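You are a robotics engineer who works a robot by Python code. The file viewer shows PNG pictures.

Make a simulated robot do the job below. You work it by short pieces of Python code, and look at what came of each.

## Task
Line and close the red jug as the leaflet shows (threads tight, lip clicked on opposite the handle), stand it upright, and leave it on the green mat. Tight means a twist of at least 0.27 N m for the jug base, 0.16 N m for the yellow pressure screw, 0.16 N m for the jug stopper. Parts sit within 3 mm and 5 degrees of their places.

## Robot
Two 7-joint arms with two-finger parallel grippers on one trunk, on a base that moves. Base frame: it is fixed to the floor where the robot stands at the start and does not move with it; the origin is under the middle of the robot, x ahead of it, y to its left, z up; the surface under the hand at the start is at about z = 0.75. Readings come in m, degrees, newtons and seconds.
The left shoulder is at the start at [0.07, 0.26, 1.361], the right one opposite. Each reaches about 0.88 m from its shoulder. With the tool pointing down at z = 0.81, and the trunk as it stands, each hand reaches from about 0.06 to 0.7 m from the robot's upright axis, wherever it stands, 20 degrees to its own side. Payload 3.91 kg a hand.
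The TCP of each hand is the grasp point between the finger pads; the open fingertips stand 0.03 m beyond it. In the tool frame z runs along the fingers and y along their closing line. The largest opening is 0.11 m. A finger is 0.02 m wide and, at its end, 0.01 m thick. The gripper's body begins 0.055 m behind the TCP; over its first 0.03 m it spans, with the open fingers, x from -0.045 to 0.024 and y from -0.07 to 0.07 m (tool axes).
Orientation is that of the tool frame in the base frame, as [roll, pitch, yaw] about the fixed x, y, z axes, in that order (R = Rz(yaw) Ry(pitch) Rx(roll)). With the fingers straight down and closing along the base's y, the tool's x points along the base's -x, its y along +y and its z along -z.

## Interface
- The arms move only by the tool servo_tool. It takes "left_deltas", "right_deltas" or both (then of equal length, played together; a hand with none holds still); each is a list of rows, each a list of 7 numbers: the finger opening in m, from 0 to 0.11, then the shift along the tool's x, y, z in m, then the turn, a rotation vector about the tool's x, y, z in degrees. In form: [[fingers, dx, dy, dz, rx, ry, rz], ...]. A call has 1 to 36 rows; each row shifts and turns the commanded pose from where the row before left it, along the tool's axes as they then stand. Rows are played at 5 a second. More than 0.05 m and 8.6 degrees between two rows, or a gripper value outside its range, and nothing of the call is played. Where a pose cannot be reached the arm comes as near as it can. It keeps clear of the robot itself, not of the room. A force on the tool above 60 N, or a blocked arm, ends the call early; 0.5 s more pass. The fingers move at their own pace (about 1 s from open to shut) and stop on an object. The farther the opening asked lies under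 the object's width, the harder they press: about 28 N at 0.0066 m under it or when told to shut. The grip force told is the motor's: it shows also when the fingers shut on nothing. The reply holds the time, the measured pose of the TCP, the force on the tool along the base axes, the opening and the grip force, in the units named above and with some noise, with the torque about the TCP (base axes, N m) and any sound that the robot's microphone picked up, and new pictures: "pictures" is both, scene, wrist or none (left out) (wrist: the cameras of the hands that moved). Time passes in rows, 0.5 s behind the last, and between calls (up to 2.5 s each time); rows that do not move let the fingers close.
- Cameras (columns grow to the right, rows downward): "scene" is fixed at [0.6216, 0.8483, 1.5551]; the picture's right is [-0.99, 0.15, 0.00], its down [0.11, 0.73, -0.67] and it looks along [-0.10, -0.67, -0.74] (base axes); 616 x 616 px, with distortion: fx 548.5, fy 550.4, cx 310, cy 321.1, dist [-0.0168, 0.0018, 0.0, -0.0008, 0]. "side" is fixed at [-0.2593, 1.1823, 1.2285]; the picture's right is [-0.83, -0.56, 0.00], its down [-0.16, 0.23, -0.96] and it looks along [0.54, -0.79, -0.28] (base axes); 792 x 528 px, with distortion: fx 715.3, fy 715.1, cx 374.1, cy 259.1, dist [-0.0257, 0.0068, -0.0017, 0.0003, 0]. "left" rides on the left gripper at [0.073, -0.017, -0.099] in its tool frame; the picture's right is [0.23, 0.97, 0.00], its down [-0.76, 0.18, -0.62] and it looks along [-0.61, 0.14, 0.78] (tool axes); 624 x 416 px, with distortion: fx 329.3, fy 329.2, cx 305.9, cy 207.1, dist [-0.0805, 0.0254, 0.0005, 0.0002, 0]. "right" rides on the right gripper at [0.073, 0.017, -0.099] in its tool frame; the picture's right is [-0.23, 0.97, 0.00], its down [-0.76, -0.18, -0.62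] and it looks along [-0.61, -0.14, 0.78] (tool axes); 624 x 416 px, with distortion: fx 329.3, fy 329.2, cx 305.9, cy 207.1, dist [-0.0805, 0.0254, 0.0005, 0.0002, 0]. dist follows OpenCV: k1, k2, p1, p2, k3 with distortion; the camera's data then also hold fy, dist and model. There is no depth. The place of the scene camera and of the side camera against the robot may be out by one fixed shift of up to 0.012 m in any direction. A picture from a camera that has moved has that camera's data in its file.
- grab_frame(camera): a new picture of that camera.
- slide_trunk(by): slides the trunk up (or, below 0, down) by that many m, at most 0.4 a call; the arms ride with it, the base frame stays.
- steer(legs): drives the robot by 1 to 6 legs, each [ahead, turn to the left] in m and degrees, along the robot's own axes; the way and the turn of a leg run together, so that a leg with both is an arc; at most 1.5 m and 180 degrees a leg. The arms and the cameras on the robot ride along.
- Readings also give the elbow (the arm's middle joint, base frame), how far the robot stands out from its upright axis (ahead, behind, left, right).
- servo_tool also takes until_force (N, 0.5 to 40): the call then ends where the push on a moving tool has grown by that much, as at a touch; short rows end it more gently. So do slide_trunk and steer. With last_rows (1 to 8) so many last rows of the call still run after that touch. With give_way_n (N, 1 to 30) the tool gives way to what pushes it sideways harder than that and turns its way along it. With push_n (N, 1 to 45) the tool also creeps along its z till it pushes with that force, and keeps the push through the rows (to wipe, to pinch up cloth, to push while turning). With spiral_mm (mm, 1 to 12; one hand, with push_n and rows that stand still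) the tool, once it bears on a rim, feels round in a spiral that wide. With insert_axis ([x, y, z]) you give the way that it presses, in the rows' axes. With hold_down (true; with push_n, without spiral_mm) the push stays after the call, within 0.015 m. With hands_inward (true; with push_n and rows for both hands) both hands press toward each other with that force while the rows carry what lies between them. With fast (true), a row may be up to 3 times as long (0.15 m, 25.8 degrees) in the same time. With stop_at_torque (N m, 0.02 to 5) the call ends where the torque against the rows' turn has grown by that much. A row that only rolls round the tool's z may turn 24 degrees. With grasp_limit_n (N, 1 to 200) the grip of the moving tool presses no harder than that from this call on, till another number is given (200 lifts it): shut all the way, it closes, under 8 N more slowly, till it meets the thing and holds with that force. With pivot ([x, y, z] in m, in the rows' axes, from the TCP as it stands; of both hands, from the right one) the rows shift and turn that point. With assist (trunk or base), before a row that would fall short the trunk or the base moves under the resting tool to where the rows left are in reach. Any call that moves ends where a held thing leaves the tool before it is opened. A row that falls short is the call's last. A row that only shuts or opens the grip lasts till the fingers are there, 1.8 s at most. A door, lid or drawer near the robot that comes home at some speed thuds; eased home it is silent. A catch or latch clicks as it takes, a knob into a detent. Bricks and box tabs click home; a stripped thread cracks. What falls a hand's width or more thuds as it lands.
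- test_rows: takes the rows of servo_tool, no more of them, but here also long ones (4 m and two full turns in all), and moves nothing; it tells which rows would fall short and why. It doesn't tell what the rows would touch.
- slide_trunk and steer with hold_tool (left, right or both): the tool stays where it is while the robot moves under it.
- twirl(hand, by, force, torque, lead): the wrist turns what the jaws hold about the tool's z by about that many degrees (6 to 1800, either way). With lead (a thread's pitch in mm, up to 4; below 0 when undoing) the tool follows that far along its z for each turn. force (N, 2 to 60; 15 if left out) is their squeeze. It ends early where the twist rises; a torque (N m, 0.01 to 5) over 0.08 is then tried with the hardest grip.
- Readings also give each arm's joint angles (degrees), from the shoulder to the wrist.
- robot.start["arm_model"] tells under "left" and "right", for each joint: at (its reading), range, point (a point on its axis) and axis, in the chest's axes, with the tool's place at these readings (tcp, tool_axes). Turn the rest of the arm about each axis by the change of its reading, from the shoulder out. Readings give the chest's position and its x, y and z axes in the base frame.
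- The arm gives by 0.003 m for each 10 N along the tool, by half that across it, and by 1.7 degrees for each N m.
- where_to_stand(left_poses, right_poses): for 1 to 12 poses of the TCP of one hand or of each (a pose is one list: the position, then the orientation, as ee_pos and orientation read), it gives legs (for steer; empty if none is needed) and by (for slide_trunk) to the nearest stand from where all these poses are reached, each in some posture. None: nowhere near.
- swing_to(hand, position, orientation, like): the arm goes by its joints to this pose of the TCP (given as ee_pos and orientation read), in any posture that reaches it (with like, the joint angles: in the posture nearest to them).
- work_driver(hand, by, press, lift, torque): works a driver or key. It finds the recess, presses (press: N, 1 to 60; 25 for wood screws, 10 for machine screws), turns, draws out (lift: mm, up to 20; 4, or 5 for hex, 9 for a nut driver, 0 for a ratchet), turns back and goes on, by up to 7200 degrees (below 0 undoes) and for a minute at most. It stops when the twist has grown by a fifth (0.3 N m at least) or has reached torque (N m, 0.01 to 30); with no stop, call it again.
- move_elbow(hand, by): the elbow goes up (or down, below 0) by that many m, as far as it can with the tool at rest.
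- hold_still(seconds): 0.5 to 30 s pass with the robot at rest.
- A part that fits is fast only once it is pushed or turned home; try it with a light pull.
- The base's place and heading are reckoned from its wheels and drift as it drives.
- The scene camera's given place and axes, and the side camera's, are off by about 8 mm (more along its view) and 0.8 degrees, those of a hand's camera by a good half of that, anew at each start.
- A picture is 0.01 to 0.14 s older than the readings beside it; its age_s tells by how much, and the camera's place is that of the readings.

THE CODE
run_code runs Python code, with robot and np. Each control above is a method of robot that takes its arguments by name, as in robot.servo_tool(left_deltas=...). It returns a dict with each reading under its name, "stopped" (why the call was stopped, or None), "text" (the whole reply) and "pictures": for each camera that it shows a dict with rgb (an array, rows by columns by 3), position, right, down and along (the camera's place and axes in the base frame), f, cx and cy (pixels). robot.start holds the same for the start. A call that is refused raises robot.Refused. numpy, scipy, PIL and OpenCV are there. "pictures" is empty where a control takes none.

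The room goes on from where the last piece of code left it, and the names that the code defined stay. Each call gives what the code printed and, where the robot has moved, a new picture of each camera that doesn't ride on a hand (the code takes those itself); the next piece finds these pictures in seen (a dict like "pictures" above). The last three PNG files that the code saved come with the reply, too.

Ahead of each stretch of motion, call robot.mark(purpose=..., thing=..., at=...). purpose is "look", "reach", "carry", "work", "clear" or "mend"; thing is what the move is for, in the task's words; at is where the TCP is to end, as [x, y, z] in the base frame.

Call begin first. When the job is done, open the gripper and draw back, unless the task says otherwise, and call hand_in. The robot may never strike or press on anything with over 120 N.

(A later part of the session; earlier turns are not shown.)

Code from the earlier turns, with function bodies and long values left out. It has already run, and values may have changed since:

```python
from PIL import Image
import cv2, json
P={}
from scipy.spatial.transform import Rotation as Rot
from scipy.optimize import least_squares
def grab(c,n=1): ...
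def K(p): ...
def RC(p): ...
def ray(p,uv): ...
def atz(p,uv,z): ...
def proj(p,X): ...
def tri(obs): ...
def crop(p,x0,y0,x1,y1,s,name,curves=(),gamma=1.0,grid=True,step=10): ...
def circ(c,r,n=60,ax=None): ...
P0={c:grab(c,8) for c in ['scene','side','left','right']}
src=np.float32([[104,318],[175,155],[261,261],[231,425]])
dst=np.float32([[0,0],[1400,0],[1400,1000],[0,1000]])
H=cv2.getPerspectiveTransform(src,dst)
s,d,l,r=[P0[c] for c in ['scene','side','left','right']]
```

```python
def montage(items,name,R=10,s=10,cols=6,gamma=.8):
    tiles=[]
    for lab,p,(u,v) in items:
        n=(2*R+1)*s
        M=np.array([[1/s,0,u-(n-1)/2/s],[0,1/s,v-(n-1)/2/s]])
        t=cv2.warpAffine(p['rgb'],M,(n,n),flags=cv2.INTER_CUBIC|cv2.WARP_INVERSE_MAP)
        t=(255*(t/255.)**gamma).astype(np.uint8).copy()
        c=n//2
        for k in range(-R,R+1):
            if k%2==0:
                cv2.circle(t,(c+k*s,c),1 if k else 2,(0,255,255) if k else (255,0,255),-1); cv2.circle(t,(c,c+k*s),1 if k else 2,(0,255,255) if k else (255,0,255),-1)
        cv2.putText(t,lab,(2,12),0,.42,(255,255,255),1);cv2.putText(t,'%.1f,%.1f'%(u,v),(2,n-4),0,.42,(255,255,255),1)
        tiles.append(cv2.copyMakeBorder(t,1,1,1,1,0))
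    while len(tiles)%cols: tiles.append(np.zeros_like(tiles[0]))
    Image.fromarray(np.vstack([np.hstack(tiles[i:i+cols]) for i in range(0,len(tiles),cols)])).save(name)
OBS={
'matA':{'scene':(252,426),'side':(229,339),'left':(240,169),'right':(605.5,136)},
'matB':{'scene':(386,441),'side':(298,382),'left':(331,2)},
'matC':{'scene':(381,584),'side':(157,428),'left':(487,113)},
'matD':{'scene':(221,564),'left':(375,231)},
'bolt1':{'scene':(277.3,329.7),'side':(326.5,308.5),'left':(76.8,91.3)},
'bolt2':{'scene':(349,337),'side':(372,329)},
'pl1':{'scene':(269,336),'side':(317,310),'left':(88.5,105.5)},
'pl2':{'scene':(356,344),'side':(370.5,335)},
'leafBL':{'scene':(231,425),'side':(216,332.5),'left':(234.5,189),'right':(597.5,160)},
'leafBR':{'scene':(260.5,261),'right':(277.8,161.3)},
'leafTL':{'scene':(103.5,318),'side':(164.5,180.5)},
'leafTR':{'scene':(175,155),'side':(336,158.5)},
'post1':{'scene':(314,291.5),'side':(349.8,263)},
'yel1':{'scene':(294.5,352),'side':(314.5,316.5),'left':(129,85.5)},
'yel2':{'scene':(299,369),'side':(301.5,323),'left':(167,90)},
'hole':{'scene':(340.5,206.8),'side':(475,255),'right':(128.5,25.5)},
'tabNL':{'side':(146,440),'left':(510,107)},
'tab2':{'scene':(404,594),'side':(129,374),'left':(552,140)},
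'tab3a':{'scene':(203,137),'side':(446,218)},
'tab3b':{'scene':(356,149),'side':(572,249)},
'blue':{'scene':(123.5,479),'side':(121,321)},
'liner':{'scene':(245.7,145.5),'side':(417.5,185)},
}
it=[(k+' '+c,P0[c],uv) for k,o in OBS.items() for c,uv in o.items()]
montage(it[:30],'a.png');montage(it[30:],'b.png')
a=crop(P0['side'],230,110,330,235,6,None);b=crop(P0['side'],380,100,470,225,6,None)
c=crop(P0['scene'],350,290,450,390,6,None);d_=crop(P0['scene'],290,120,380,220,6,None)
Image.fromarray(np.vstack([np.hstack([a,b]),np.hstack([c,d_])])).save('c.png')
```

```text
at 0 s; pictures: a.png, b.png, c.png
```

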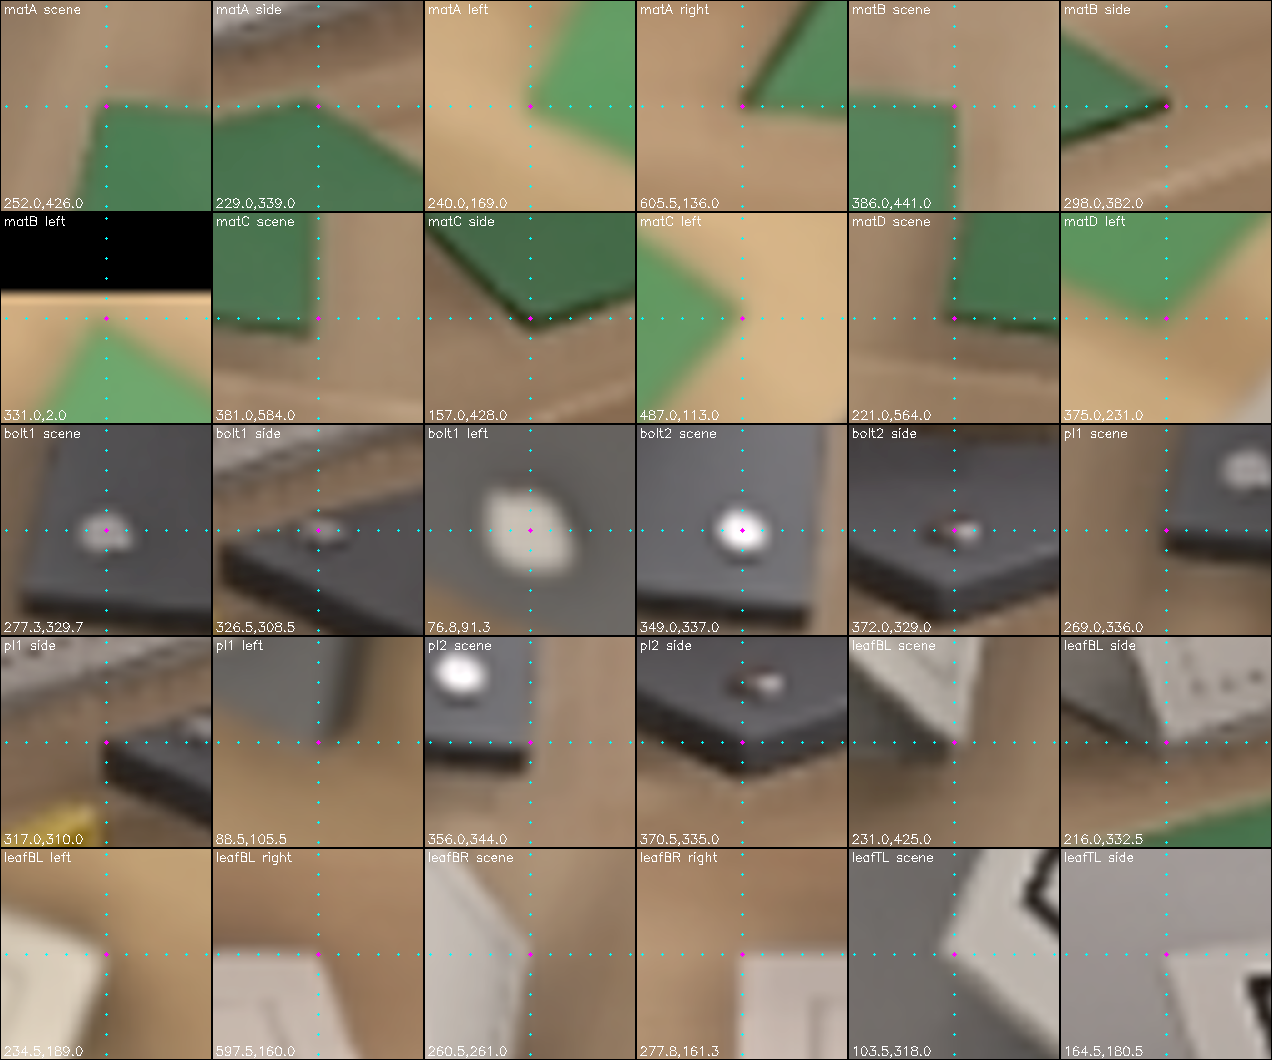

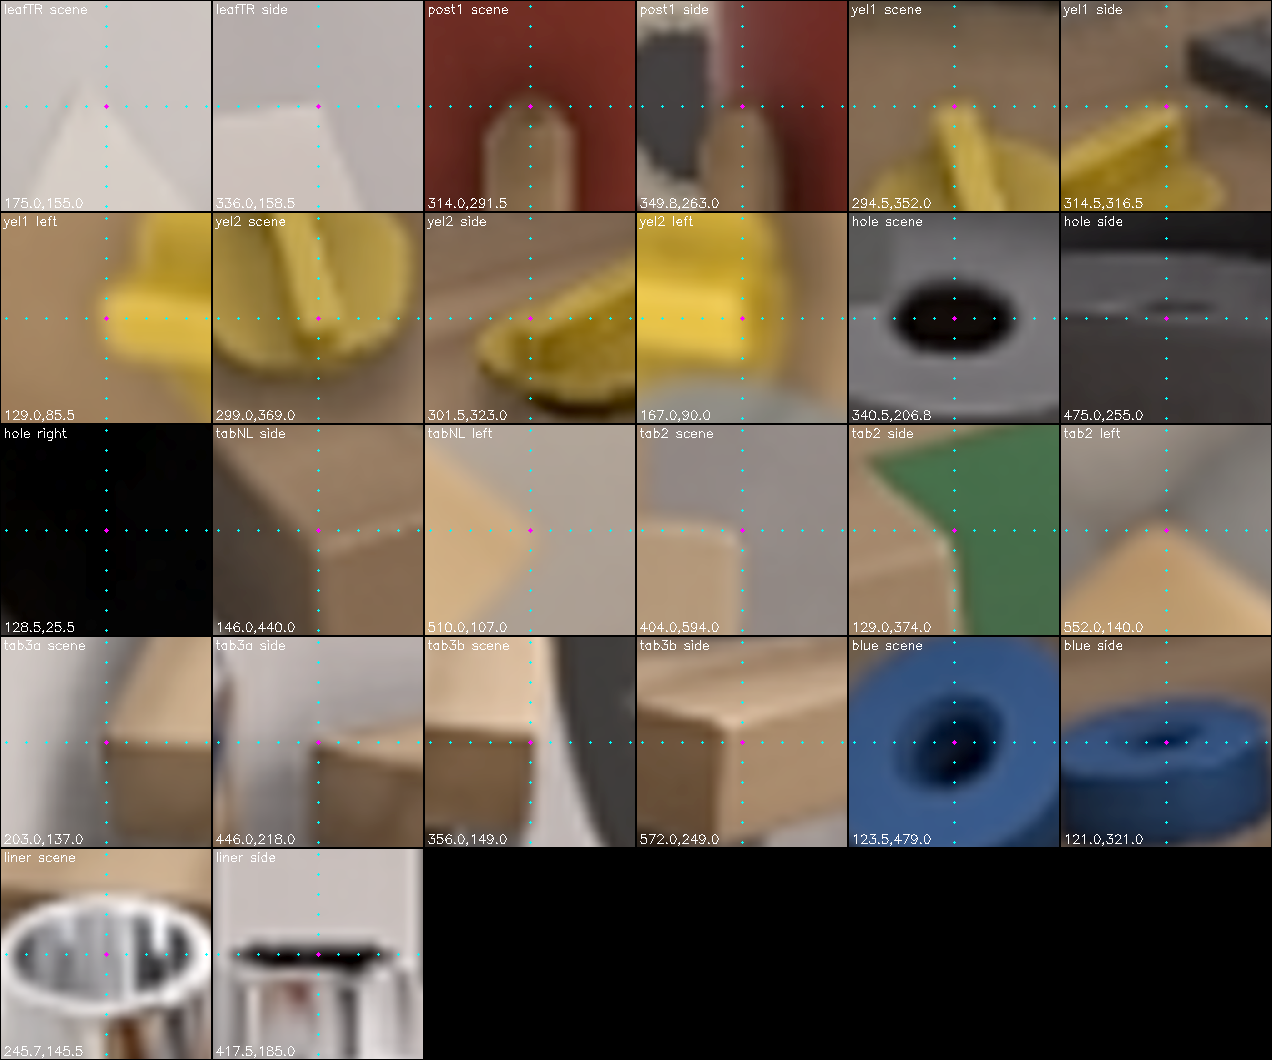

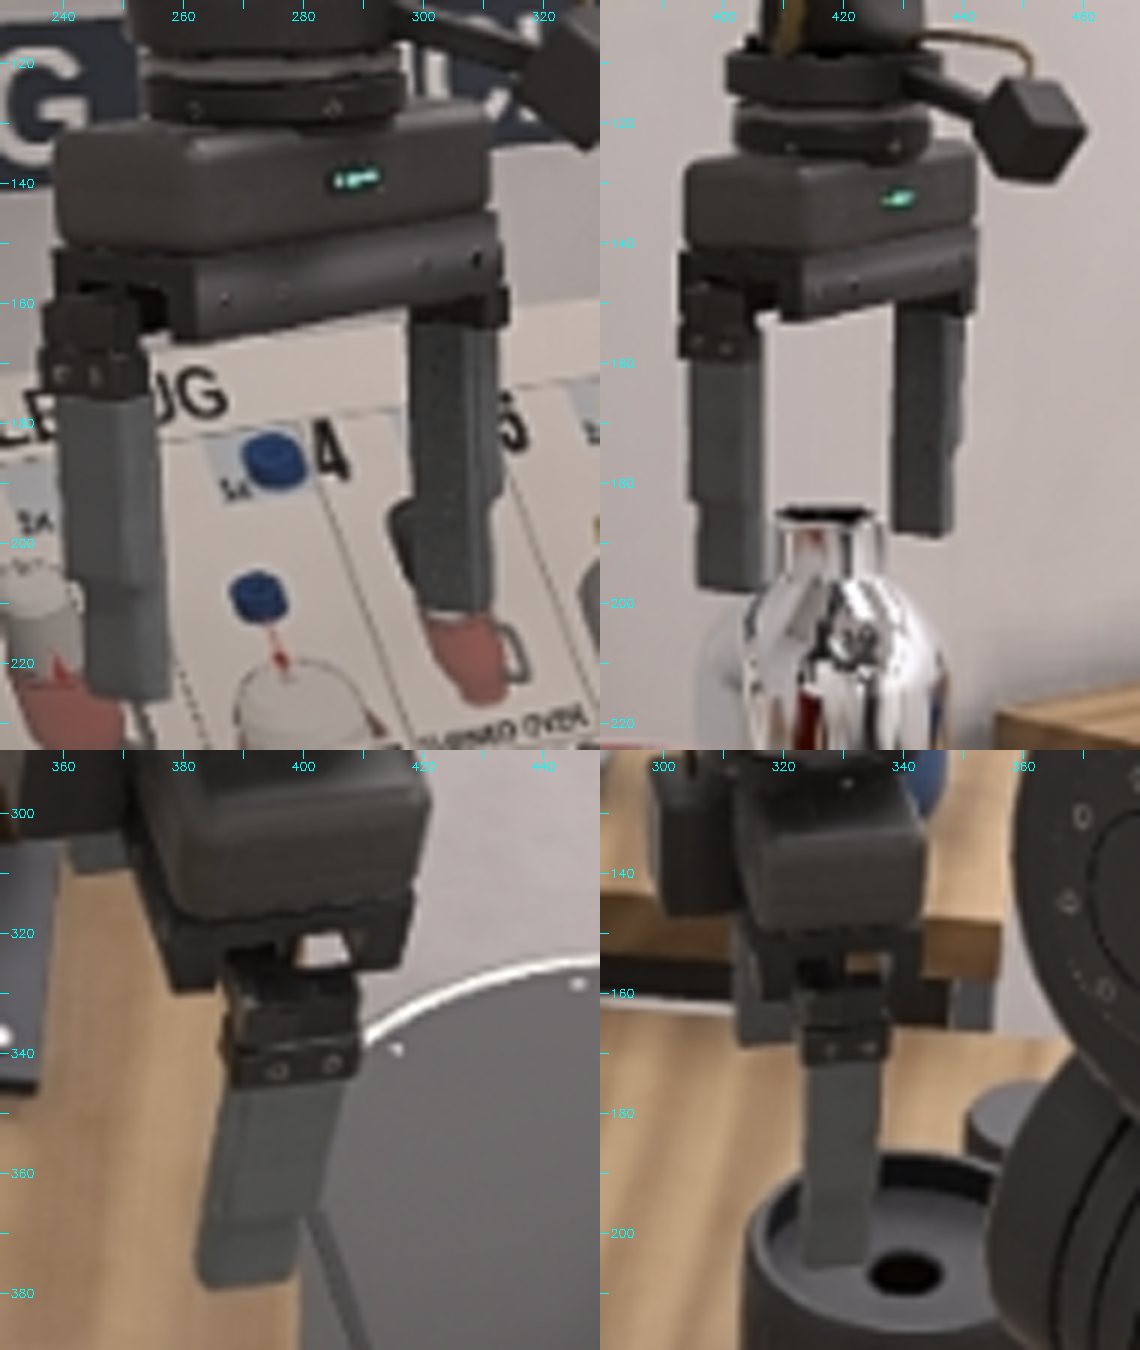

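```python
def Rrpy(o): return Rot.from_euler('xyz',o,degrees=True).as_matrix()
def rpy(R): return Rot.from_matrix(R).as_euler('xyz',degrees=True)
def pose(r,h): return np.array(r[h+'_ee_pos'],float),Rrpy(r[h+'_orientation'])
for h in ['left','right']:
    p,R=pose(robot.start,h)
    print(h,R.T@(P0[h]['position']-p),RC(P0[h])@R)
    for i in range(3):
        g=robot.grab_frame(camera=h); print(g['pictures'][h]['position'],g['pictures'][h]['along'],[k for k in g])
OBS['matA'].update(scene=(251.7,425.5),side=(228.3,338.4),left=(239.7,169),right=(605.9,136))
OBS['matB'].update(scene=(386.5,441.3),side=(298,381.6))
OBS['matC'].update(scene=(380.5,584.7),side=(157.2,427.8))
OBS['matD'].update(scene=(220.3,563.7),left=(374.8,232))
OBS['leafBL'].update(scene=(231.8,425.3),side=(216,332.7),right=(597.5,159.7))
OBS['leafTL'].update(scene=(102.2,317.8),side=(164.5,180.7))
OBS['leafTR'].update(scene=(173.3,153.3),side=(336.2,158.3))
OBS['pl2'].update(scene=(355.7,344.5),side=(370.3,334.8))
OBS['tab3b'].update(side=(570.7,247),scene=(356.5,148.3)); OBS['tab3a'].update(scene=(202.7,136.7),side=(445.3,217.7))
OBS['tabNL'].update(side=(146.3,441.5),left=(510.8,107.5))
OBS['tab2'].update(side=(128.3,374.7),left=(552,139.6))
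OBS['blue'].update(scene=(123,479),side=(120.7,320.6))
OBS['hole'].update(scene=(340.5,206.4),side=(475.5,254.6),right=(128,25.5))
OBS['post1'].update(side=(349.8,263.3))
# views: name -> (camera, picture, {hand:(p,R)})
VIEWS={c:(c,P0[c],{h:pose(robot.start,h) for h in ['left','right']}) for c in P0}
# tool points: (view, hand, toolpoint, uv, sigma)
TP=[('side','left',(0,.06,.03),(250.7,225.5),.7),('side','left',(0,-.06,.03),(305,211),.7),
('side','right',(0,.06,.03),(401.3,197.5),.7),('side','right',(0,-.06,.03),(433,188.3),.7),
('scene','left',(0,.0645,.03),(390.3,378.5),1),('scene','right',(0,.0645,.03),(328.7,205.5),.7),
('scene','right',(-.01,-.055,.03),(312.3,168.8),.8),('scene','left',(-.01,-.055,.03),(361.5,309.8),1),
('right','right',(.01,-.055,.03),(183.5,163),2),('right','right',(-.01,-.055,.03),(200,194),2),
('right','right',(.01,.055,.03),(416.3,114),2),('right','right',(-.01,.055,.03),(417,152),2),
('left','left',(.01,-.055,.03),(181,100.5),2),('left','left',(-.01,-.055,.03),(180.5,141),2),
('left','left',(.01,.055,.03),(436,159),2),('left','left',(-.01,.055,.03),(418.5,192),2)]
CAMS=['scene','side','left','right']
CAL={c:np.zeros(6) for c in CAMS}
def cal(p,c,x=None):
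    x=CAL[c] if x is None else x
    q=dict(p); R=RC(p); q['position']=p['position']+R.T@x[:3]
    R2=Rot.from_rotvec(x[3:]).as_matrix()@R
    q['right'],q['down'],q['along']=R2; return q
def fproj(p,X):
    Xc=(np.atleast_2d(X)-p['position'])@np.array([p['right'],p['down'],p['along']]).T
    x=Xc[:,0]/Xc[:,2];y=Xc[:,1]/Xc[:,2];k1,k2,p1,p2,_=p['dist'];r2=x*x+y*y;f=1+k1*r2+k2*r2*r2
    return np.stack([p['f']*(x*f+2*p1*x*y+p2*(r2+2*x*x))+p['cx'],p['fy']*(y*f+p1*(r2+2*y*y)+2*p2*x*y)+p['cy']],1)
SAMEZ=[['matA','matB','matC','matD'],['bolt1','bolt2'],['pl1','pl2'],['leafBL','leafBR'],['leafTL','leafTR'],['tab3a','tab3b']]
def bundle(verbose=True):
    global CAL,LM
    names=[k for k in OBS if len(OBS[k])>1]
    X0=np.array([tri([(cal(VIEWS[v][1],VIEWS[v][0]),uv) for v,uv in OBS[k].items()])[0] for k in names])
    def res(x,lab=False):
        C={c:x[6*i:6*i+6] for i,c in enumerate(CAMS)}; X=dict(zip(names,x[24:].reshape(-1,3)))
        V={v:cal(p,c,C[c]) for v,(c,p,_) in VIEWS.items()}
        out=[];L=[]
        for k in names:
            for v,uv in OBS[k].items():
                e=fproj(V[v],X[k])[0]-uv; out+=list(e/.5); L.append((k,v,e))
        for v,h,t,uv,sg in TP:
            p,R=VIEWS[v][2][h]; e=fproj(V[v],p+R@np.array(t))[0]-uv; out+=list(e/sg); L.append((h+str(t),v,e))
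        for g in SAMEZ:
            z=np.array([X[k][2] for k in g]); out+=list((z-z.mean())/.0004)
        for c in CAMS:
            st,sr=(.01,.012) if c in('scene','side') else (.003,.006)
            out+=list(C[c][:3]/st)+list(C[c][3:]/sr)
        return L if lab else np.array(out)
    sol=least_squares(res,np.r_[np.concatenate([CAL[c] for c in CAMS]),X0.ravel()],loss='soft_l1',f_scale=2,x_scale=.01)
    CAL={c:sol.x[6*i:6*i+6] for i,c in enumerate(CAMS)}; LM=dict(zip(names,sol.x[24:].reshape(-1,3)))
    sd=np.sqrt(np.diag(np.linalg.inv(sol.jac.T@sol.jac)))
    print('cost',sol.cost,len(sol.fun)-len(sol.x))
    for i,c in enumerate(CAMS): print(c,CAL[c][:3]*1000,np.degrees(CAL[c][3:]),'sd',sd[6*i:6*i+3]*1000,np.degrees(sd[6*i+3:6*i+6]))
    if verbose:
        for i,k in enumerate(names): print(k,LM[k],sd[24+3*i:27+3*i]*1000)
    for k,v,e in res(sol.x,True):
        if np.linalg.norm(e)>1.0: print('  res',k,v,e)
bundle()
```

```text
left [ 0.0736 -0.0169 -0.0996] [[ 0.226   0.9741  0.0011]
 [-0.7623  0.1775 -0.6225]
 [-0.6065  0.1398  0.7827]]
[0.3796 0.3863 1.1333] [ 0.6063  0.1422 -0.7824] ['stopped', 'text', 'taken', 'pictures']
[0.3796 0.3863 1.1333] [ 0.6063  0.1422 -0.7824] ['stopped', 'text', 'taken', 'pictures']
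[0.3796 0.3863 1.1333] [ 0.6063  0.1422 -0.7824] ['stopped', 'text', 'taken', 'pictures']
right [ 0.0742  0.0188 -0.0991] [[-0.2297  0.9733  0.0015]
 [-0.762  -0.1789 -0.6224]
 [-0.6055 -0.1441  0.7827]]
[0.3832 0.0164 1.1065] [ 0.6058 -0.1416 -0.783 ] ['stopped', 'text', 'taken', 'pictures']
[0.3832 0.0164 1.1065] [ 0.6058 -0.1416 -0.783 ] ['stopped', 'text', 'taken', 'pictures']
[0.3832 0.0164 1.1065] [ 0.6058 -0.1416 -0.783 ] ['stopped', 'text', 'taken', 'pictures']
cost 98.5784899347101 92
scene [ -1.0086   3.4458 -11.2259] [-0.0179 -0.6124 -0.0264] sd [3.0439 2.3995 3.1297] [0.1468 0.188  0.1517]
side [ 2.3927 -4.5829  1.1104] [-0.2501  0.4647 -0.2688] sd [3.3411 2.7137 4.2507] [0.1228 0.1469 0.1387]
left [-1.7292  4.3661  4.3068] [-0.2129 -0.0465  0.6935] sd [0.8501 0.7404 0.8761] [0.176  0.1865 0.1243]
right [ 1.0462  3.6081 -7.12  ] [-0.1936 -0.4024 -0.0316] sd [0.772  0.8889 1.0346] [0.241  0.1807 0.1513]
matA [0.6366 0.3516 0.7509] [1.2124 1.039  1.2942]
matB [0.4167 0.417  0.751 ] [0.915  0.8686 1.2956]
matC [0.4816 0.6353 0.751 ] [1.2193 1.518  1.3023]
matD [0.7011 0.5718 0.7511] [1.5942 1.5349 1.343 ]
bolt1 [0.5685 0.1527 0.7616] [1.1203 1.4212 1.4432]
bolt2 [0.4339 0.1917 0.7615] [1.0782 1.4878 1.437 ]
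pl1 [0.5855 0.162  0.758 ] [1.1645 1.3951 1.4375]
pl2 [0.4247 0.2096 0.758 ] [1.0766 1.4597 1.4287]
leafBL [0.6697 0.3489 0.7539] [1.2866 1.076  1.3912]
leafBR [ 0.5799 -0.0617  0.7538] [1.347  1.2803 1.4472]
leafTL [0.8172 0.3173 1.0142] [1.7869 1.7454 1.2902]
leafTR [ 0.7251 -0.0891  1.0144] [1.5764 2.4447 1.3007]
post1 [0.4998 0.1664 0.8683] [0.9827 1.5894 1.3486]
yel1 [0.5439 0.2193 0.7708] [1.0132 1.2085 1.5366]
yel2 [0.54   0.2615 0.7716] [1.0771 1.115  1.5764]
hole [ 0.391  -0.1245  0.8337] [0.9526 1.4438 1.5959]
tabNL [0.4685 0.6634 0.7474] [1.3388 1.5964 1.4218]
tab2 [0.4707 0.6714 0.8288] [1.3057 1.6409 1.7252]
tab3a [ 0.6873 -0.5291  0.802 ] [2.4123 4.8894 2.1517]
tab3b [ 0.2876 -0.4126  0.8018] [1.6912 3.9644 2.1278]
blue [0.8429 0.4248 0.764 ] [2.0414 1.757  1.9465]
liner [ 0.5851 -0.2092  0.9502] [1.4826 2.9639 1.6183]
  res tab2 scene [-1.2737 -0.3553]
  res tab2 side [ 5.4218 12.3504]
  res tab2 left [1.4344 1.1571]
  res left(0, 0.0645, 0.03) scene [ 0.9094 -0.6705]
  res right(-0.01, -0.055, 0.03) right [0.7347 1.5469]
  res left(0.01, -0.055, 0.03) left [ 3.1826 -0.7794]
  res left(-0.01, -0.055, 0.03) left [2.6778 1.9642]
  res left(0.01, 0.055, 0.03) left [-1.6726 -2.0404]
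  res left(-0.01, 0.055, 0.03) left [-3.1393  0.0147]
at 0 s; pictures: none, as the robot has not moved
```

```python
del OBS['tab2']['side']
TP=[(v,h,t,uv,(4 if v in('left','right') else sg)) for v,h,t,uv,sg in TP]
bundle(False)
def V(v): return cal(VIEWS[v][1],VIEWS[v][0])
def fitcirc(obs,c0,r0,fix={},ax=None):
    # obs: list of (pic, [uv...]); horizontal circle
    def full(x):
        x=x.copy()
        for k,v in fix.items(): x[k]=v
        return x
    def res(x):
        x=full(x);o=[]
        for p,uvs in obs:
            C=fproj(p,circ(x[:3],x[3],720,ax))
            for uv in uvs:
                i=np.argmin(((C-uv)**2).sum(1)); t=C[(i+1)%720]-C[i-1]; t/=np.linalg.norm(t)
                e=np.array(uv)-C[i]; o.append(t[0]*e[1]-t[1]*e[0])
        return np.array(o)
    s=least_squares(res,np.r_[c0,r0],x_scale=.01,diff_step=1e-5)
    return full(s.x),float(np.sqrt(np.mean(s.fun**2)))
def uz(x0,y0,s,pts): return [(x0+a/s-.5,y0+b/s-.5) for a,b in pts]
s,d,l,r=[V(c) for c in CAMS]
jr=uz(270,0,4,[(870,42),(1000,65),(1100,150),(1152,290),(1120,440),(1030,580),(930,668),(640,732),(530,690),(455,560),(455,430),(510,290),(600,190),(720,110)])
js=uz(210,120,5,[(550,531),(390,635),(550,727),(707,635),(440,560),(660,555),(440,700),(660,700)])
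jd=uz(290,170,5,[(445,271),(294,308),(445,345),(598,305)])
print('jug rim',fitcirc([(r,jr),(s,js),(d,jd)],(.48,.1,.91),.048))
br=uz(0,0,4,[(165,20),(200,140),(280,270),(400,370),(560,418),(700,380),(785,270),(805,150),(785,30)])
bs=uz(210,120,5,[(525,410),(560,455),(650,485),(650,335),(560,360)])
bd=uz(290,170,5,[(787,390),(925,355),(1062,392),(925,428)])
print('base rim',fitcirc([(r,br),(s,bs),(d,bd)],(.39,-.12,.84),.048))
cr=uz(0,0,4,[(512,670),(560,608),(660,582),(780,615),(860,700),(875,780),(845,850)])
cs=uz(210,120,5,[(340,500),(300,560),(210,585),(160,578)])
print('cup foot',fitcirc([(r,cr),(s,cs)],(.585,-.21,.75),.05,{2:.752}))
for k in LM: print(k,LM[k])
```

```text
cost 22.10960862049515 90
scene [ -0.6716   3.2266 -11.8463] [-0.0099 -0.5889 -0.0419] sd [3.0525 2.4164 3.224 ] [0.1486 0.1912 0.1562]
side [ 0.93   -7.2982 -0.0967] [-0.1366  0.3935 -0.2731] sd [3.4004 2.6621 4.3644] [0.1215 0.1501 0.1416]
left [-1.735   3.5159  4.0467] [-0.1058 -0.042   0.7771] sd [1.1295 1.0764 0.9991] [0.1884 0.1932 0.1303]
right [ 1.0794  3.1758 -7.7062] [-0.1109 -0.3555 -0.039 ] sd [1.1794 1.2473 1.3866] [0.2521 0.1999 0.1619]
  res left(0, 0.0645, 0.03) scene [ 0.8079 -0.6433]
  res left(-0.01, -0.055, 0.03) scene [0.6025 0.8008]
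  res right(0.01, -0.055, 0.03) right [0.9198 0.7412]
  res right(-0.01, -0.055, 0.03) right [1.3034 1.9635]
  res right(-0.01, 0.055, 0.03) right [-0.2749  1.3339]
  res left(0.01, -0.055, 0.03) left [3.4912 0.6627]
  res left(-0.01, -0.055, 0.03) left [2.9493 3.1974]
  res left(0.01, 0.055, 0.03) left [-1.7516 -0.503 ]
  res left(-0.01, 0.055, 0.03) left [-3.2593  1.3417]
jug rim (array([0.4802, 0.1005, 0.9196, 0.0548]), 1.5868260878315597)
base rim (array([ 0.3911, -0.1213,  0.8501,  0.0576]), 0.5283631891580324)
cup foot (array([ 0.5848, -0.2106,  0.752 ,  0.0617]), 0.6076413141169534)
matA [0.6368 0.3515 0.751 ]
matB [0.4167 0.4168 0.751 ]
matC [0.4817 0.6354 0.7511]
matD [0.7013 0.5719 0.7511]
bolt1 [0.5687 0.1524 0.7615]
bolt2 [0.4339 0.1916 0.7614]
pl1 [0.5858 0.1617 0.7579]
pl2 [0.4248 0.2094 0.7579]
leafBL [0.6699 0.3488 0.7539]
leafBR [ 0.58   -0.0621  0.7538]
leafTL [0.8175 0.3169 1.0141]
leafTR [ 0.7253 -0.0901  1.0143]
post1 [0.4998 0.1663 0.8683]
yel1 [0.5441 0.2191 0.7707]
yel2 [0.5402 0.2612 0.7715]
hole [ 0.3907 -0.1249  0.8334]
tabNL [0.4686 0.6634 0.7476]
tab2 [0.4697 0.6713 0.8259]
tab3a [ 0.6876 -0.5319  0.8007]
tab3b [ 0.2872 -0.415   0.8005]
blue [0.8432 0.4247 0.7639]
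liner [ 0.5851 -0.2106  0.9497]
at 0 s; pictures: none, as the robot has not moved
```

```python
def rect(p,c,hw,z0,z1,res=0.00025,gamma=.7,n=None):
    # picture resampled on the vertical plane through c that faces the camera
    c=np.array([c[0],c[1],0.]); v=c-p['position']; v[2]=0; v/=np.linalg.norm(v); e=np.array([v[1],-v[0],0]) if n is None else np.array(n)
    a=np.arange(-hw,hw,res); z=np.arange(z1,z0,-res)
    A,Z=np.meshgrid(a,z); X=c+A.reshape(-1,1)*e+Z.reshape(-1,1)*np.array([0,0,1.])
    uv=fproj(p,X).reshape(*A.shape,2).astype(np.float32)
    im=cv2.remap(p['rgb'],uv[...,0],uv[...,1],cv2.INTER_CUBIC); im=(255*(im/255.)**gamma).astype(np.uint8).copy()
    for zz in np.arange(np.ceil(z0*100),z1*100):
        Y=int((z1-zz/100)/res); cv2.putText(im,'%d'%(zz*10),(0,Y+4),0,.4,(0,255,255),1)
        for aa in np.arange(np.ceil(-hw*100),hw*100):
            cv2.circle(im,(int((aa/100+hw)/res),Y),1,(255,0,255) if aa%5==0 else (0,255,255),-1)
    return im
def top(p,c,z,hw,res=0.0002,gamma=.7):
    # picture resampled on a level plane: up = +x, left = +y
    a=np.arange(hw,-hw,-res); Y,X=np.meshgrid(a,a)
    uv=fproj(p,np.stack([c[0]+X.ravel(),c[1]+Y.ravel(),z+0*X.ravel()],1)).reshape(*X.shape,2).astype(np.float32)
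    im=cv2.remap(p['rgb'],uv[...,0],uv[...,1],cv2.INTER_CUBIC); im=(255*(im/255.)**gamma).astype(np.uint8).copy()
    k=int(hw*100)
    for i in range(-k,k+1):
        for j in range(-k,k+1):
            cv2.circle(im,(int((hw-j/100)/res),int((hw-i/100)/res)),1,(255,0,255) if i==0 or j==0 else (0,255,255),-1)
    return im
def sv(ims,name):
    H=max(i.shape[0] for i in ims)
    Image.fromarray(np.hstack([cv2.copyMakeBorder(i,0,H-i.shape[0],0,2,0) for i in ims])).save(name)
sv([rect(d,(.585,-.2106),.07,.73,.97),rect(d,(.4802,.1005),.11,.73,.97)],'a.png')
print(atz(d,(537.5,280),.75),atz(d,(537.5,284),.75))
print(tri([(s,(363,182)),(d,(538,260.5))]),tri([(s,(270.5,170)),(r,(29.5,180))]))
sv([rect(d,(.391,-.123),.07,.72,.87),rect(d,(.307,-.285),.04,.72,.87),rect(d,(.542,.24),.035,.72,.87),rect(d,(.8432,.4247),.03,.72,.87)],'b.png')
sv([top(r,(.46,.04),.885,.07),top(r,(.522,-.382),.775,.07)],'c.png')
```

```text
[ 0.3118 -0.2824  0.75  ] [ 0.3005 -0.2548  0.75  ]
(array([ 0.3054, -0.2601,  0.8008]), [0.0012096374065647417, 0.0012096374065647406]) (array([ 0.52  , -0.3784,  0.7763]), [0.002619903284913774, 0.0026199032849136003])
at 0 s; pictures: a.png, b.png, c.png
```

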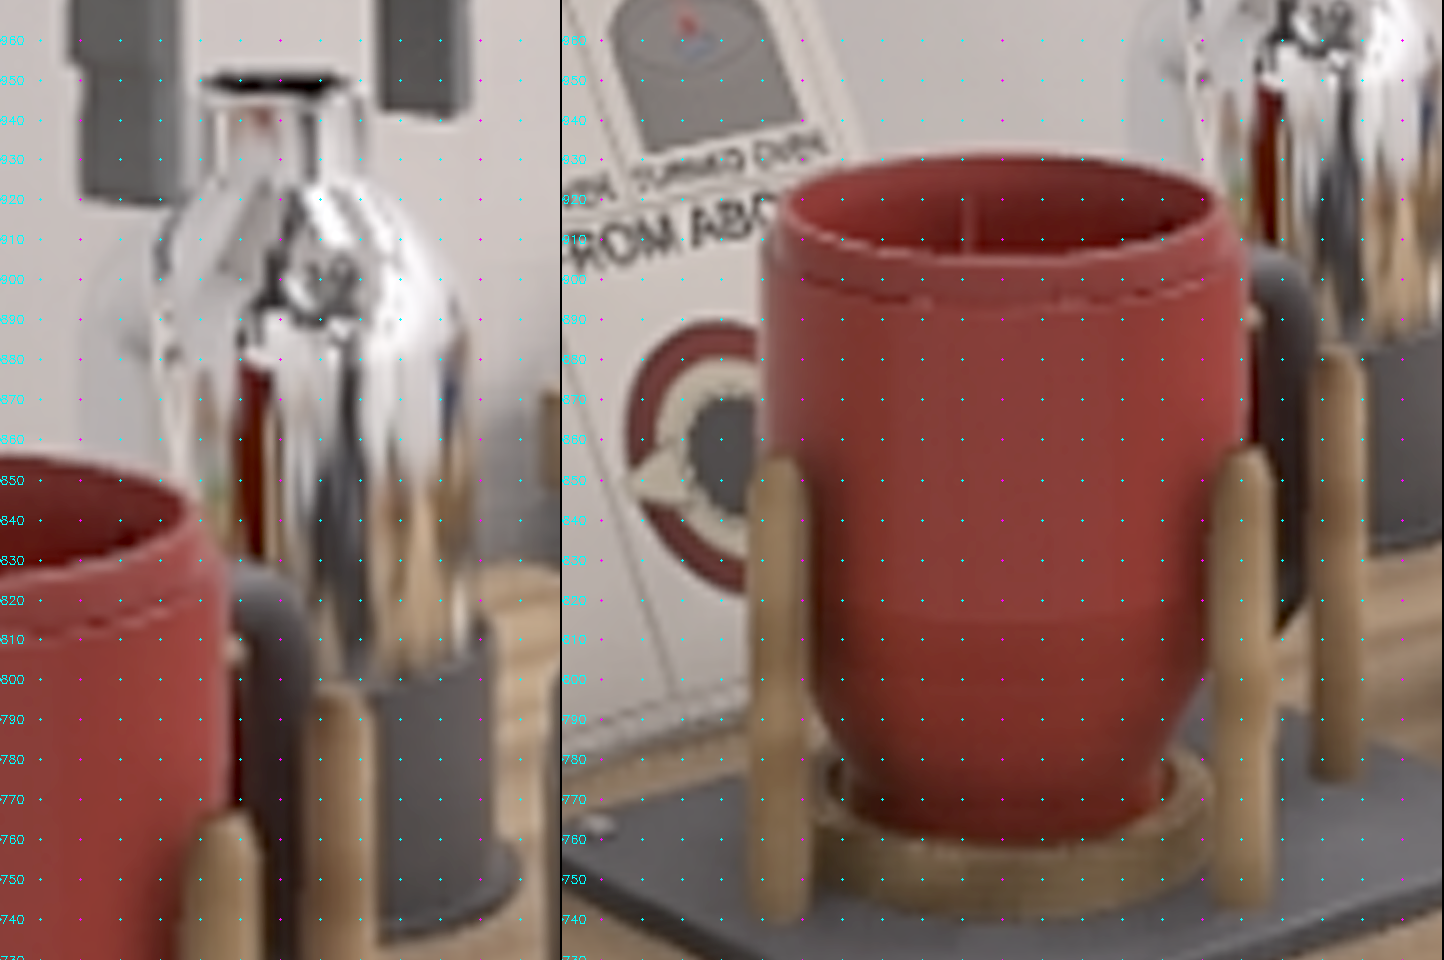

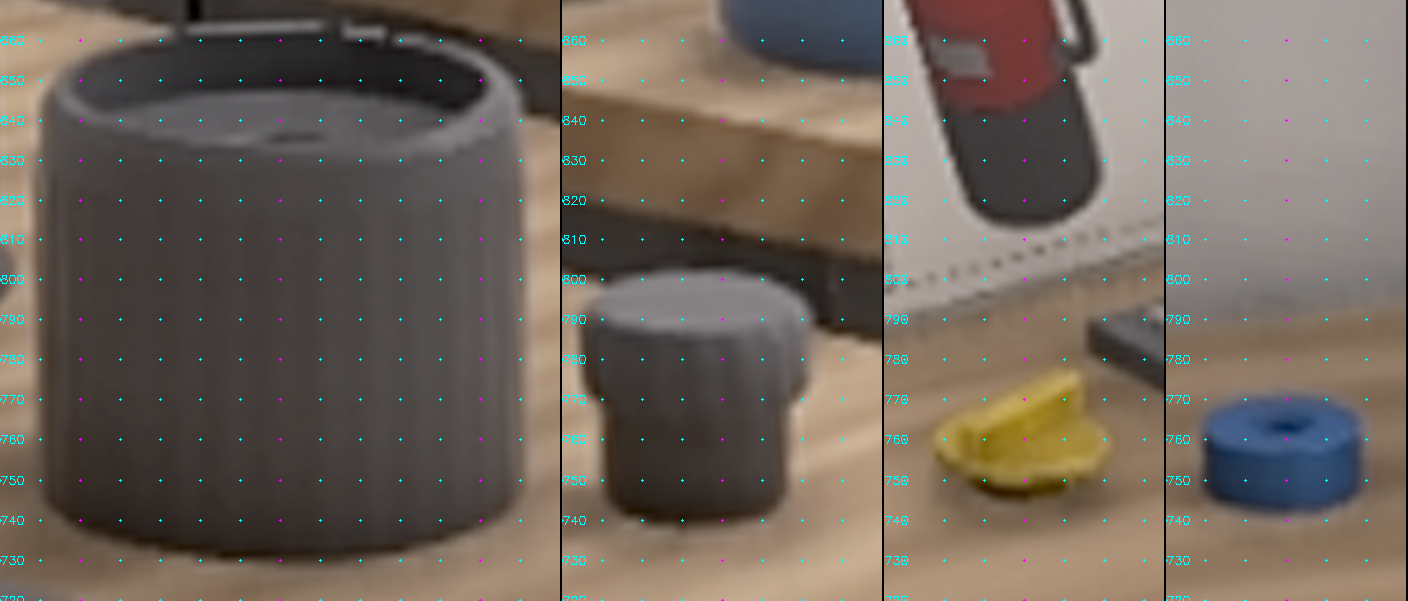

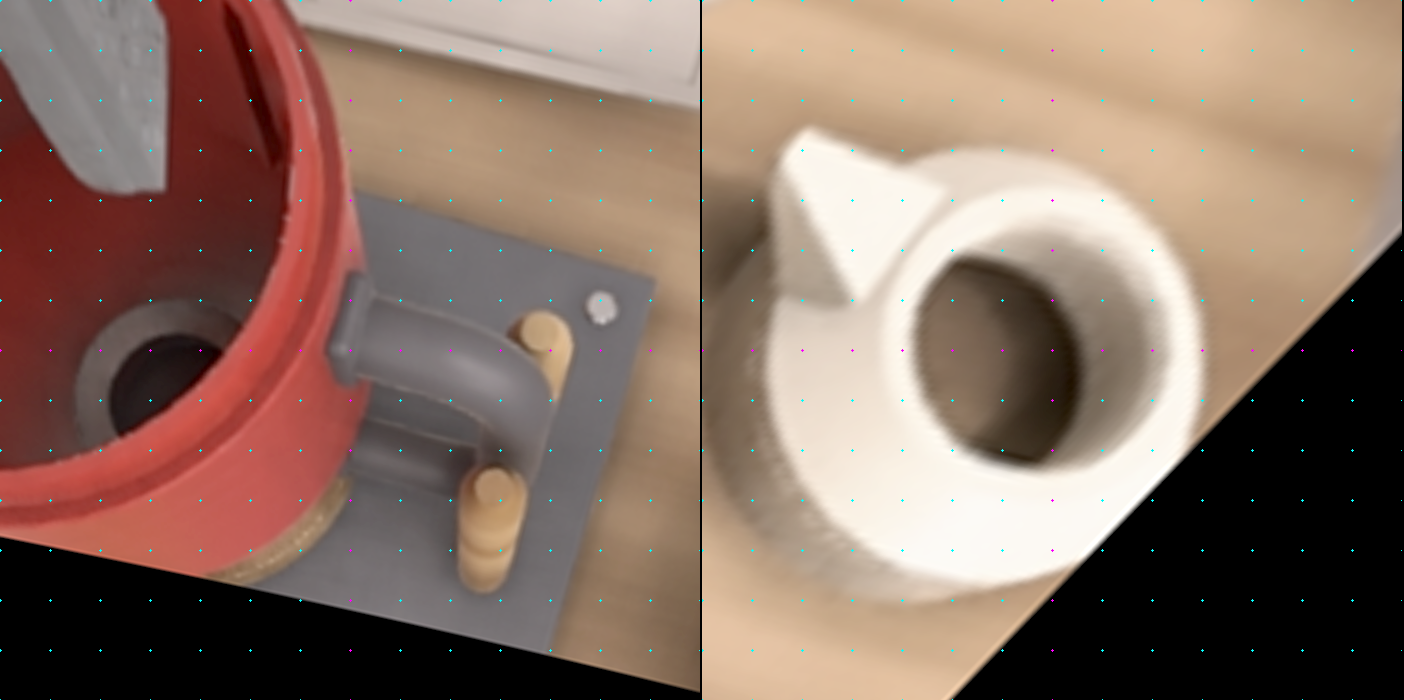

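```python
from scipy.spatial.transform import Slerp
AM=robot.start['arm_model']
def fk(h,q,pts=False):
    m=AM[h]; R=np.eye(3); t=np.zeros(3); P=[]
    for i in range(7):
        a=np.array(m['axis'][i]);a=a/np.linalg.norm(a);c=np.array(m['point'][i]); P.append(R@c+t)
        Ri=Rot.from_rotvec(a*np.radians(q[i]-m['at'][i])).as_matrix()
        t=t+R@(c-Ri@c); R=R@Ri
    out=(R@np.array(m['tcp'])+t,R@np.array(m['tool_axes']).T)
    return out+(np.array(P),) if pts else out
def Rz(a): return Rot.from_euler('z',a,degrees=True).as_matrix()
def Rx(a): return Rot.from_euler('x',a,degrees=True).as_matrix()
def Ry(a): return Rot.from_euler('y',a,degrees=True).as_matrix()
RD=np.diag([-1.,1,-1])
def ik(h,p,R,q0,base=(0,0,0),cz=1.359,w=2e-5):
    B=Rz(base[2]); pl=B.T@(np.array(p)-[base[0],base[1],cz]); Rl=B.T@R
    lo,hi=np.array(AM[h]['range']).T; q0=np.clip(q0,lo+.01,hi-.01)
    def res(q):
        a,b=fk(h,q); return np.r_[a-pl,.2*Rot.from_matrix(b@Rl.T).as_rotvec(),w*(q-q0)]
    s=least_squares(res,q0,bounds=(lo,hi),x_scale=30)
    return s.x,float(np.linalg.norm(s.fun[:6]))
S=robot.start
CMD={h:pose(S,h) for h in ['left','right']}; WID={'left':.11,'right':.11}
def path(h,wps,n=None,v=.035,w=7.0,blend=.3,start=None,w0=None,ease=True):
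    # wps: (p,R,width); smooth poses through the waypoints, corners rounded
    p0,R0=start or CMD[h]; W=[(np.array(p0),R0,WID[h] if w0 is None else w0)]
    for p,R,g in wps: W.append((np.array(p,float),W[-1][1] if R is None else R,W[-1][2] if g is None else g))
    L=[max(np.linalg.norm(b[0]-a[0])/v,np.degrees(Rot.from_matrix(a[1].T@b[1]).magnitude())/w,1e-3) for a,b in zip(W,W[1:])]
    T=np.r_[0,np.cumsum(L)]; sl=Slerp(T,Rot.from_matrix([x[1] for x in W])); PP=np.array([x[0] for x in W]); G=[x[2] for x in W]
    if n is None: n=int(np.ceil(T[-1]+(2 if ease else 0)))
    sp=np.ones(n)
    if ease and n>=4: sp[[0,-1]]=.33; sp[[1,-2]]=.7
    u=np.cumsum(sp)/sp.sum()*T[-1]; out=[]
    def at(t): t=np.clip(t,0,T[-1]); return np.array([np.interp(t,T,PP[:,k]) for k in range(3)]),sl(t)
    for t in u:
        p,R=at(t)
        for j in range(1,len(T)-1):
            b=blend*min(L[j-1],L[j])
            if abs(t-T[j])<b:
                a=(t-T[j]+b)/(2*b); p1,R1=at(T[j]-b*(1-a)); p2,R2=at(T[j]+b*a)
                p=(1-a)*p1+a*p2; R=R1*Rot.from_rotvec(a*(R1.inv()*R2).as_rotvec())
        out.append((p,R.as_matrix(),float(np.interp(t,T,G))))
    return out
def rows(h,ps,start=None):
    p,R=start or CMD[h]; o=[]
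    for p2,R2,g in ps:
        o.append([float(np.clip(g,0,.11))]+[float(x) for x in R.T@(p2-p)]+[float(x) for x in Rot.from_matrix(R.T@R2).as_rotvec(degrees=True)]); p,R=p2,R2
    return o
LOG=[]
def show(r,hs=('left','right')):
    print('t',r['time'],'stopped:',r['stopped'])
    for h in hs:
        print(' ',h,r[h+'_ee_pos'],r[h+'_orientation'],'F',r[h+'_force'],'M',r[h+'_moment'],'w',r[h+'_width'],r[h+'_finger_force'],'q',r[h+'_joint angles'],'err mm',((np.array(r[h+'_ee_pos'])-CMD[h][0])*1000).round(1))
    ex={k:v for k,v in r.items() if k not in robot.start}
    if ex: print('  ',ex)
def go(left=None,right=None,**kw):
    global S
    a={}; ps={h:x for h,x in (('left',left),('right',right)) if x}
    n=max(len(x) for x in ps.values())
    for h in ps:
        ps[h]=ps[h]+[ps[h][-1]]*(n-len(ps[h])); a[h+'_deltas']=rows(h,ps[h])
    S=robot.servo_tool(**a,**kw); LOG.append(S)
    for h in ps:
        WID[h]=ps[h][-1][2]
        CMD[h]=pose(S,h) if (S['stopped'] or 'push_n' in kw or 'give_way_n' in kw) else ps[h][-1][:2]
    show(S,list(ps)); return S
def test(left=None,right=None):
    a={h+'_deltas':rows(h,x) for h,x in (('left',left),('right',right)) if x}
    print(robot.test_rows(**a)['text'])
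qr=np.array(S['right_joint angles']);ql=np.array(S['left_joint angles'])
for yaw in [0,-16]:
    print('yaw',yaw); e=Rz(yaw)@[0,1,0]; HL=np.array([.47,.10,1.12])
    seq=[((.585,-.2106,1.0),Rz(yaw)@RD,.07),((.585,-.2106,.96),Rz(yaw)@RD,.07),((.585,-.2106,1.05),Rz(yaw)@RD,.07),(HL-.17*e,Rz(yaw)@Rx(90)@RD,.07)]
    q=qr
    for p,R,g in seq: q,er=ik('right',p,R,q); print(q.round(0),round(er,4))
    test(right=seq)
    seq=[(HL+.08*e,Rz(yaw)@Rx(-90)@RD,.11),(HL,Rz(yaw)@Rx(-90)@RD,.11),((.48,.1,1.12),Rz(yaw)@RD,.11),((.48,.1,.95),Rz(yaw)@RD,.11)]
    q=ql
    for p,R,g in seq: q,er=ik('left',p,R,q); print(q.round(0),round(er,4))
    test(left=seq)
print('back edge',atz(s,(22,538),.75),atz(s,(203,156),.75),'leaflet foot',atz(s,(122,421),.75))
```

```text
yaw 0
[ 107.    7. -147.   94.  -39.    7. -172.] 0.0634
[ 102.    7. -147.   91.  -39.    5. -172.] 0.0674
[ 114.    8. -147.   97.  -38.   12. -172.] 0.0597
[  83.   27. -147.   87.   65.   37. -172.] 0.0501
Traceback (most recent call last):
  File "code8", line 77, in <module>
    test(right=seq)
    ~~~~^^^^^^^^^^^
  File "code8", line 69, in test
    a={h+'_deltas':rows(h,x) for h,x in (('left',left),('right',right)) if x}
                   ~~~~^^^^^
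  File "code8", line 48, in rows
    o.append([float(np.clip(g,0,.11))]+[float(x) for x in R.T@(p2-p)]+[float(x) for x in Rot.from_matrix(R.T@R2).as_rotvec(degrees=True)]); p,R=p2,R2
                                                               ~~^~
TypeError: unsupported operand type(s) for -: 'tuple' and 'tuple'
at 0 s; pictures: none, as the robot has not moved
```

```python
def A(seq): return [(np.array(p,float),R,g) for p,R,g in seq]
for yaw,roll in [(-30,0),(-45,0),(-60,0),(-16,-90),(-16,-180),(0,-180)]:
    print('yaw',yaw,roll); e=Rz(yaw)@[0,1,0]; HL=np.array([.47,.10,1.12])
    R0=Rz(roll)@RD
    seq=A([((.52,-.1,1.02),Rz((yaw+roll)/2)@RD,.07),((.585,-.2106,1.0),Rz(yaw)@R0,.07),((.585,-.2106,.96),Rz(yaw)@R0,.07),((.585,-.2106,1.05),Rz(yaw)@R0,.07),(HL-.17*e,Rz(yaw)@Rx(90)@R0,.07)])
    q=qr
    for p,R,g in seq: q,er=ik('right',p,R,q); print(q.round(0),round(er,4))
    test(right=seq)
for yaw in [0,-16,-30]:
    e=Rz(yaw)@[0,1,0]
    seq=A([(HL+.08*e,Rz(yaw)@Rx(-90)@RD,.11),(HL,Rz(yaw)@Rx(-90)@RD,.11),((.48,.1,1.12),Rz(yaw)@RD,.11),((.48,.1,.95),Rz(yaw)@RD,.11)])
    q=ql
    for p,R,g in seq: q,er=ik('left',p,R,q); print(q.round(0),round(er,4))
    test(left=seq)
print('back edge',atz(s,(22,538),.75),atz(s,(203,156),.75),'leaflet foot',atz(s,(122,421),.75))
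```

```text
yaw -30 0
[  97.   10. -119.   93.  -62.    6. -172.] 0.0
[ 100.   16. -134.   82.  -50.   15. -172.] 0.0
[  96.   14. -137.   79.  -46.   14. -172.] 0.0
[ 107.   16. -135.   86.  -51.   18. -170.] 0.0
[  25.   16.  -18.  144.  -84.  -36. -172.] 0.0908
right hand would fall short: row 5 (row 5: joint 3, 7 at its end (1 is at the shoulder); short by 0.133 m and 45.0 degrees; another posture of the arm reaches the last pose; with assist the robot looks for a place from which the rows are in reach)
yaw -45 0
[  96.   10. -116.   93.  -65.    5. -165.] 0.0
[  93.   20. -119.   80.  -63.    8. -164.] 0.0
[  89.   19. -120.   76.  -60.    6. -166.] 0.0
[  99.   21. -117.   83.  -67.   11. -163.] 0.0
[  67.   10. -109.  144.  -84. -115. -100.] 0.0303
right hand would fall short: row 5 (row 5: joint 7 at its end (1 is at the shoulder); short by 0.12 m and 35.0 degrees; another posture of the arm reaches the last pose; with assist the robot looks for a place from which the rows are in reach)
yaw -60 0
[  95.   11. -115.   93.  -66.    4. -158.] 0.0
[  92.   20. -116.   79.  -65.    7. -150.] 0.0
[  88.   19. -118.   75.  -62.    5. -152.] 0.0
[  97.   22. -115.   83.  -69.   10. -149.] 0.0
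[  41.    8.  -82.  144.  -84. -115. -132.] 0.0385
right hand would fall short: row 5 (row 5: joint 3 at its end (1 is at the shoulder); short by 0.147 m and 38.0 degrees; another posture of the arm reaches the last pose; with assist the robot looks for a place from which the rows are in reach)
yaw -16 -90
[  94.   11. -112.   92.  -69.    3. -136.] 0.0
[  89.   22. -109.   78.  -71.    3. -107.] 0.0
[  85.   20. -111.   74.  -67.    2. -109.] 0.0
[  94.   23. -107.   81.  -75.    6. -105.] 0.0
[  47.   50.  -86.  124.    8.    5. -129.] 0.0
every row is in reach
yaw -16 -180
[  90.   12. -106.   91.  -74.    0.  -93.] 0.0
[ 83.  23. -97.  75. -79.  -4. -21.] 0.0
[ 80.  21. -99.  71. -75.  -5. -24.] 0.0
[ 88.  23. -95.  79. -84.  -1. -19.] 0.0
[ 37.  49. -71. 124.  -2.   5. -40.] 0.0
every row is in reach
yaw 0 -180
[  91.   12. -107.   91.  -73.    1. -101.] 0.0
[ 84.  23. -99.  76. -78.  -3. -37.] 0.0
[  80.   21. -101.   72.  -74.   -4.  -39.] 0.0
[ 89.  23. -97.  79. -82.   0. -34.] 0.0
[ 44.  43. -63. 106. -22.  29. -38.] 0.0
every row is in reach
[-66. 144.   2. 114.  56.  27. 168.] 0.0666
[-66. 147.  13. 119.  46.  18. 168.] 0.0814
[-66. 147.  61. 120. -48.   8. 172.] 0.0885
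[-66. 147.  35. 123. -23.  -5. 167.] 0.1645
left hand would fall short: row 1, 2, 3, 4 (row 1: joint 1 at its end (1 is at the shoulder); short by 0.078 m and 30.0 degrees; another posture of the arm reaches the last pose; with assist the robot looks for a place from which the rows are in reach)
[-66. 147.   6. 105.  53.  40. 172.] 0.0831
[-66. 147.  17. 113.  41.  32. 167.] 0.0909
[-66. 147.  62. 122. -50.   6. 163.] 0.0864
[-66. 147.  35. 123. -23.  -5. 151.] 0.1645
left hand would fall short: row 1, 2, 3, 4 (row 1: joint 1 at its end (1 is at the shoulder); short by 0.097 m and 36.0 degrees; another posture of the arm reaches the last pose; with assist the robot looks for a place from which the rows are in reach)
[-66. 147.  14. 100.  44.  51. 170.] 0.1041
[-66. 147.  21. 109.  35.  43. 165.] 0.1043
[-66. 147.  62. 122. -50.   6. 149.] 0.0864
[-66. 147.  35. 123. -23.  -5. 137.] 0.1645
left hand would fall short: row 1, 2, 3, 4 (row 1: joint 1, 2 at its end (1 is at the shoulder); short by 0.117 m and 43.0 degrees; another posture of the arm reaches the last pose; with assist the robot looks for a place from which the rows are in reach)
back edge [0.9882 0.4897 0.75  ] [ 0.6933 -0.5216  0.75  ] leaflet foot [0.8556 0.3078 0.75  ]
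at 0 s; pictures: scene, side
```

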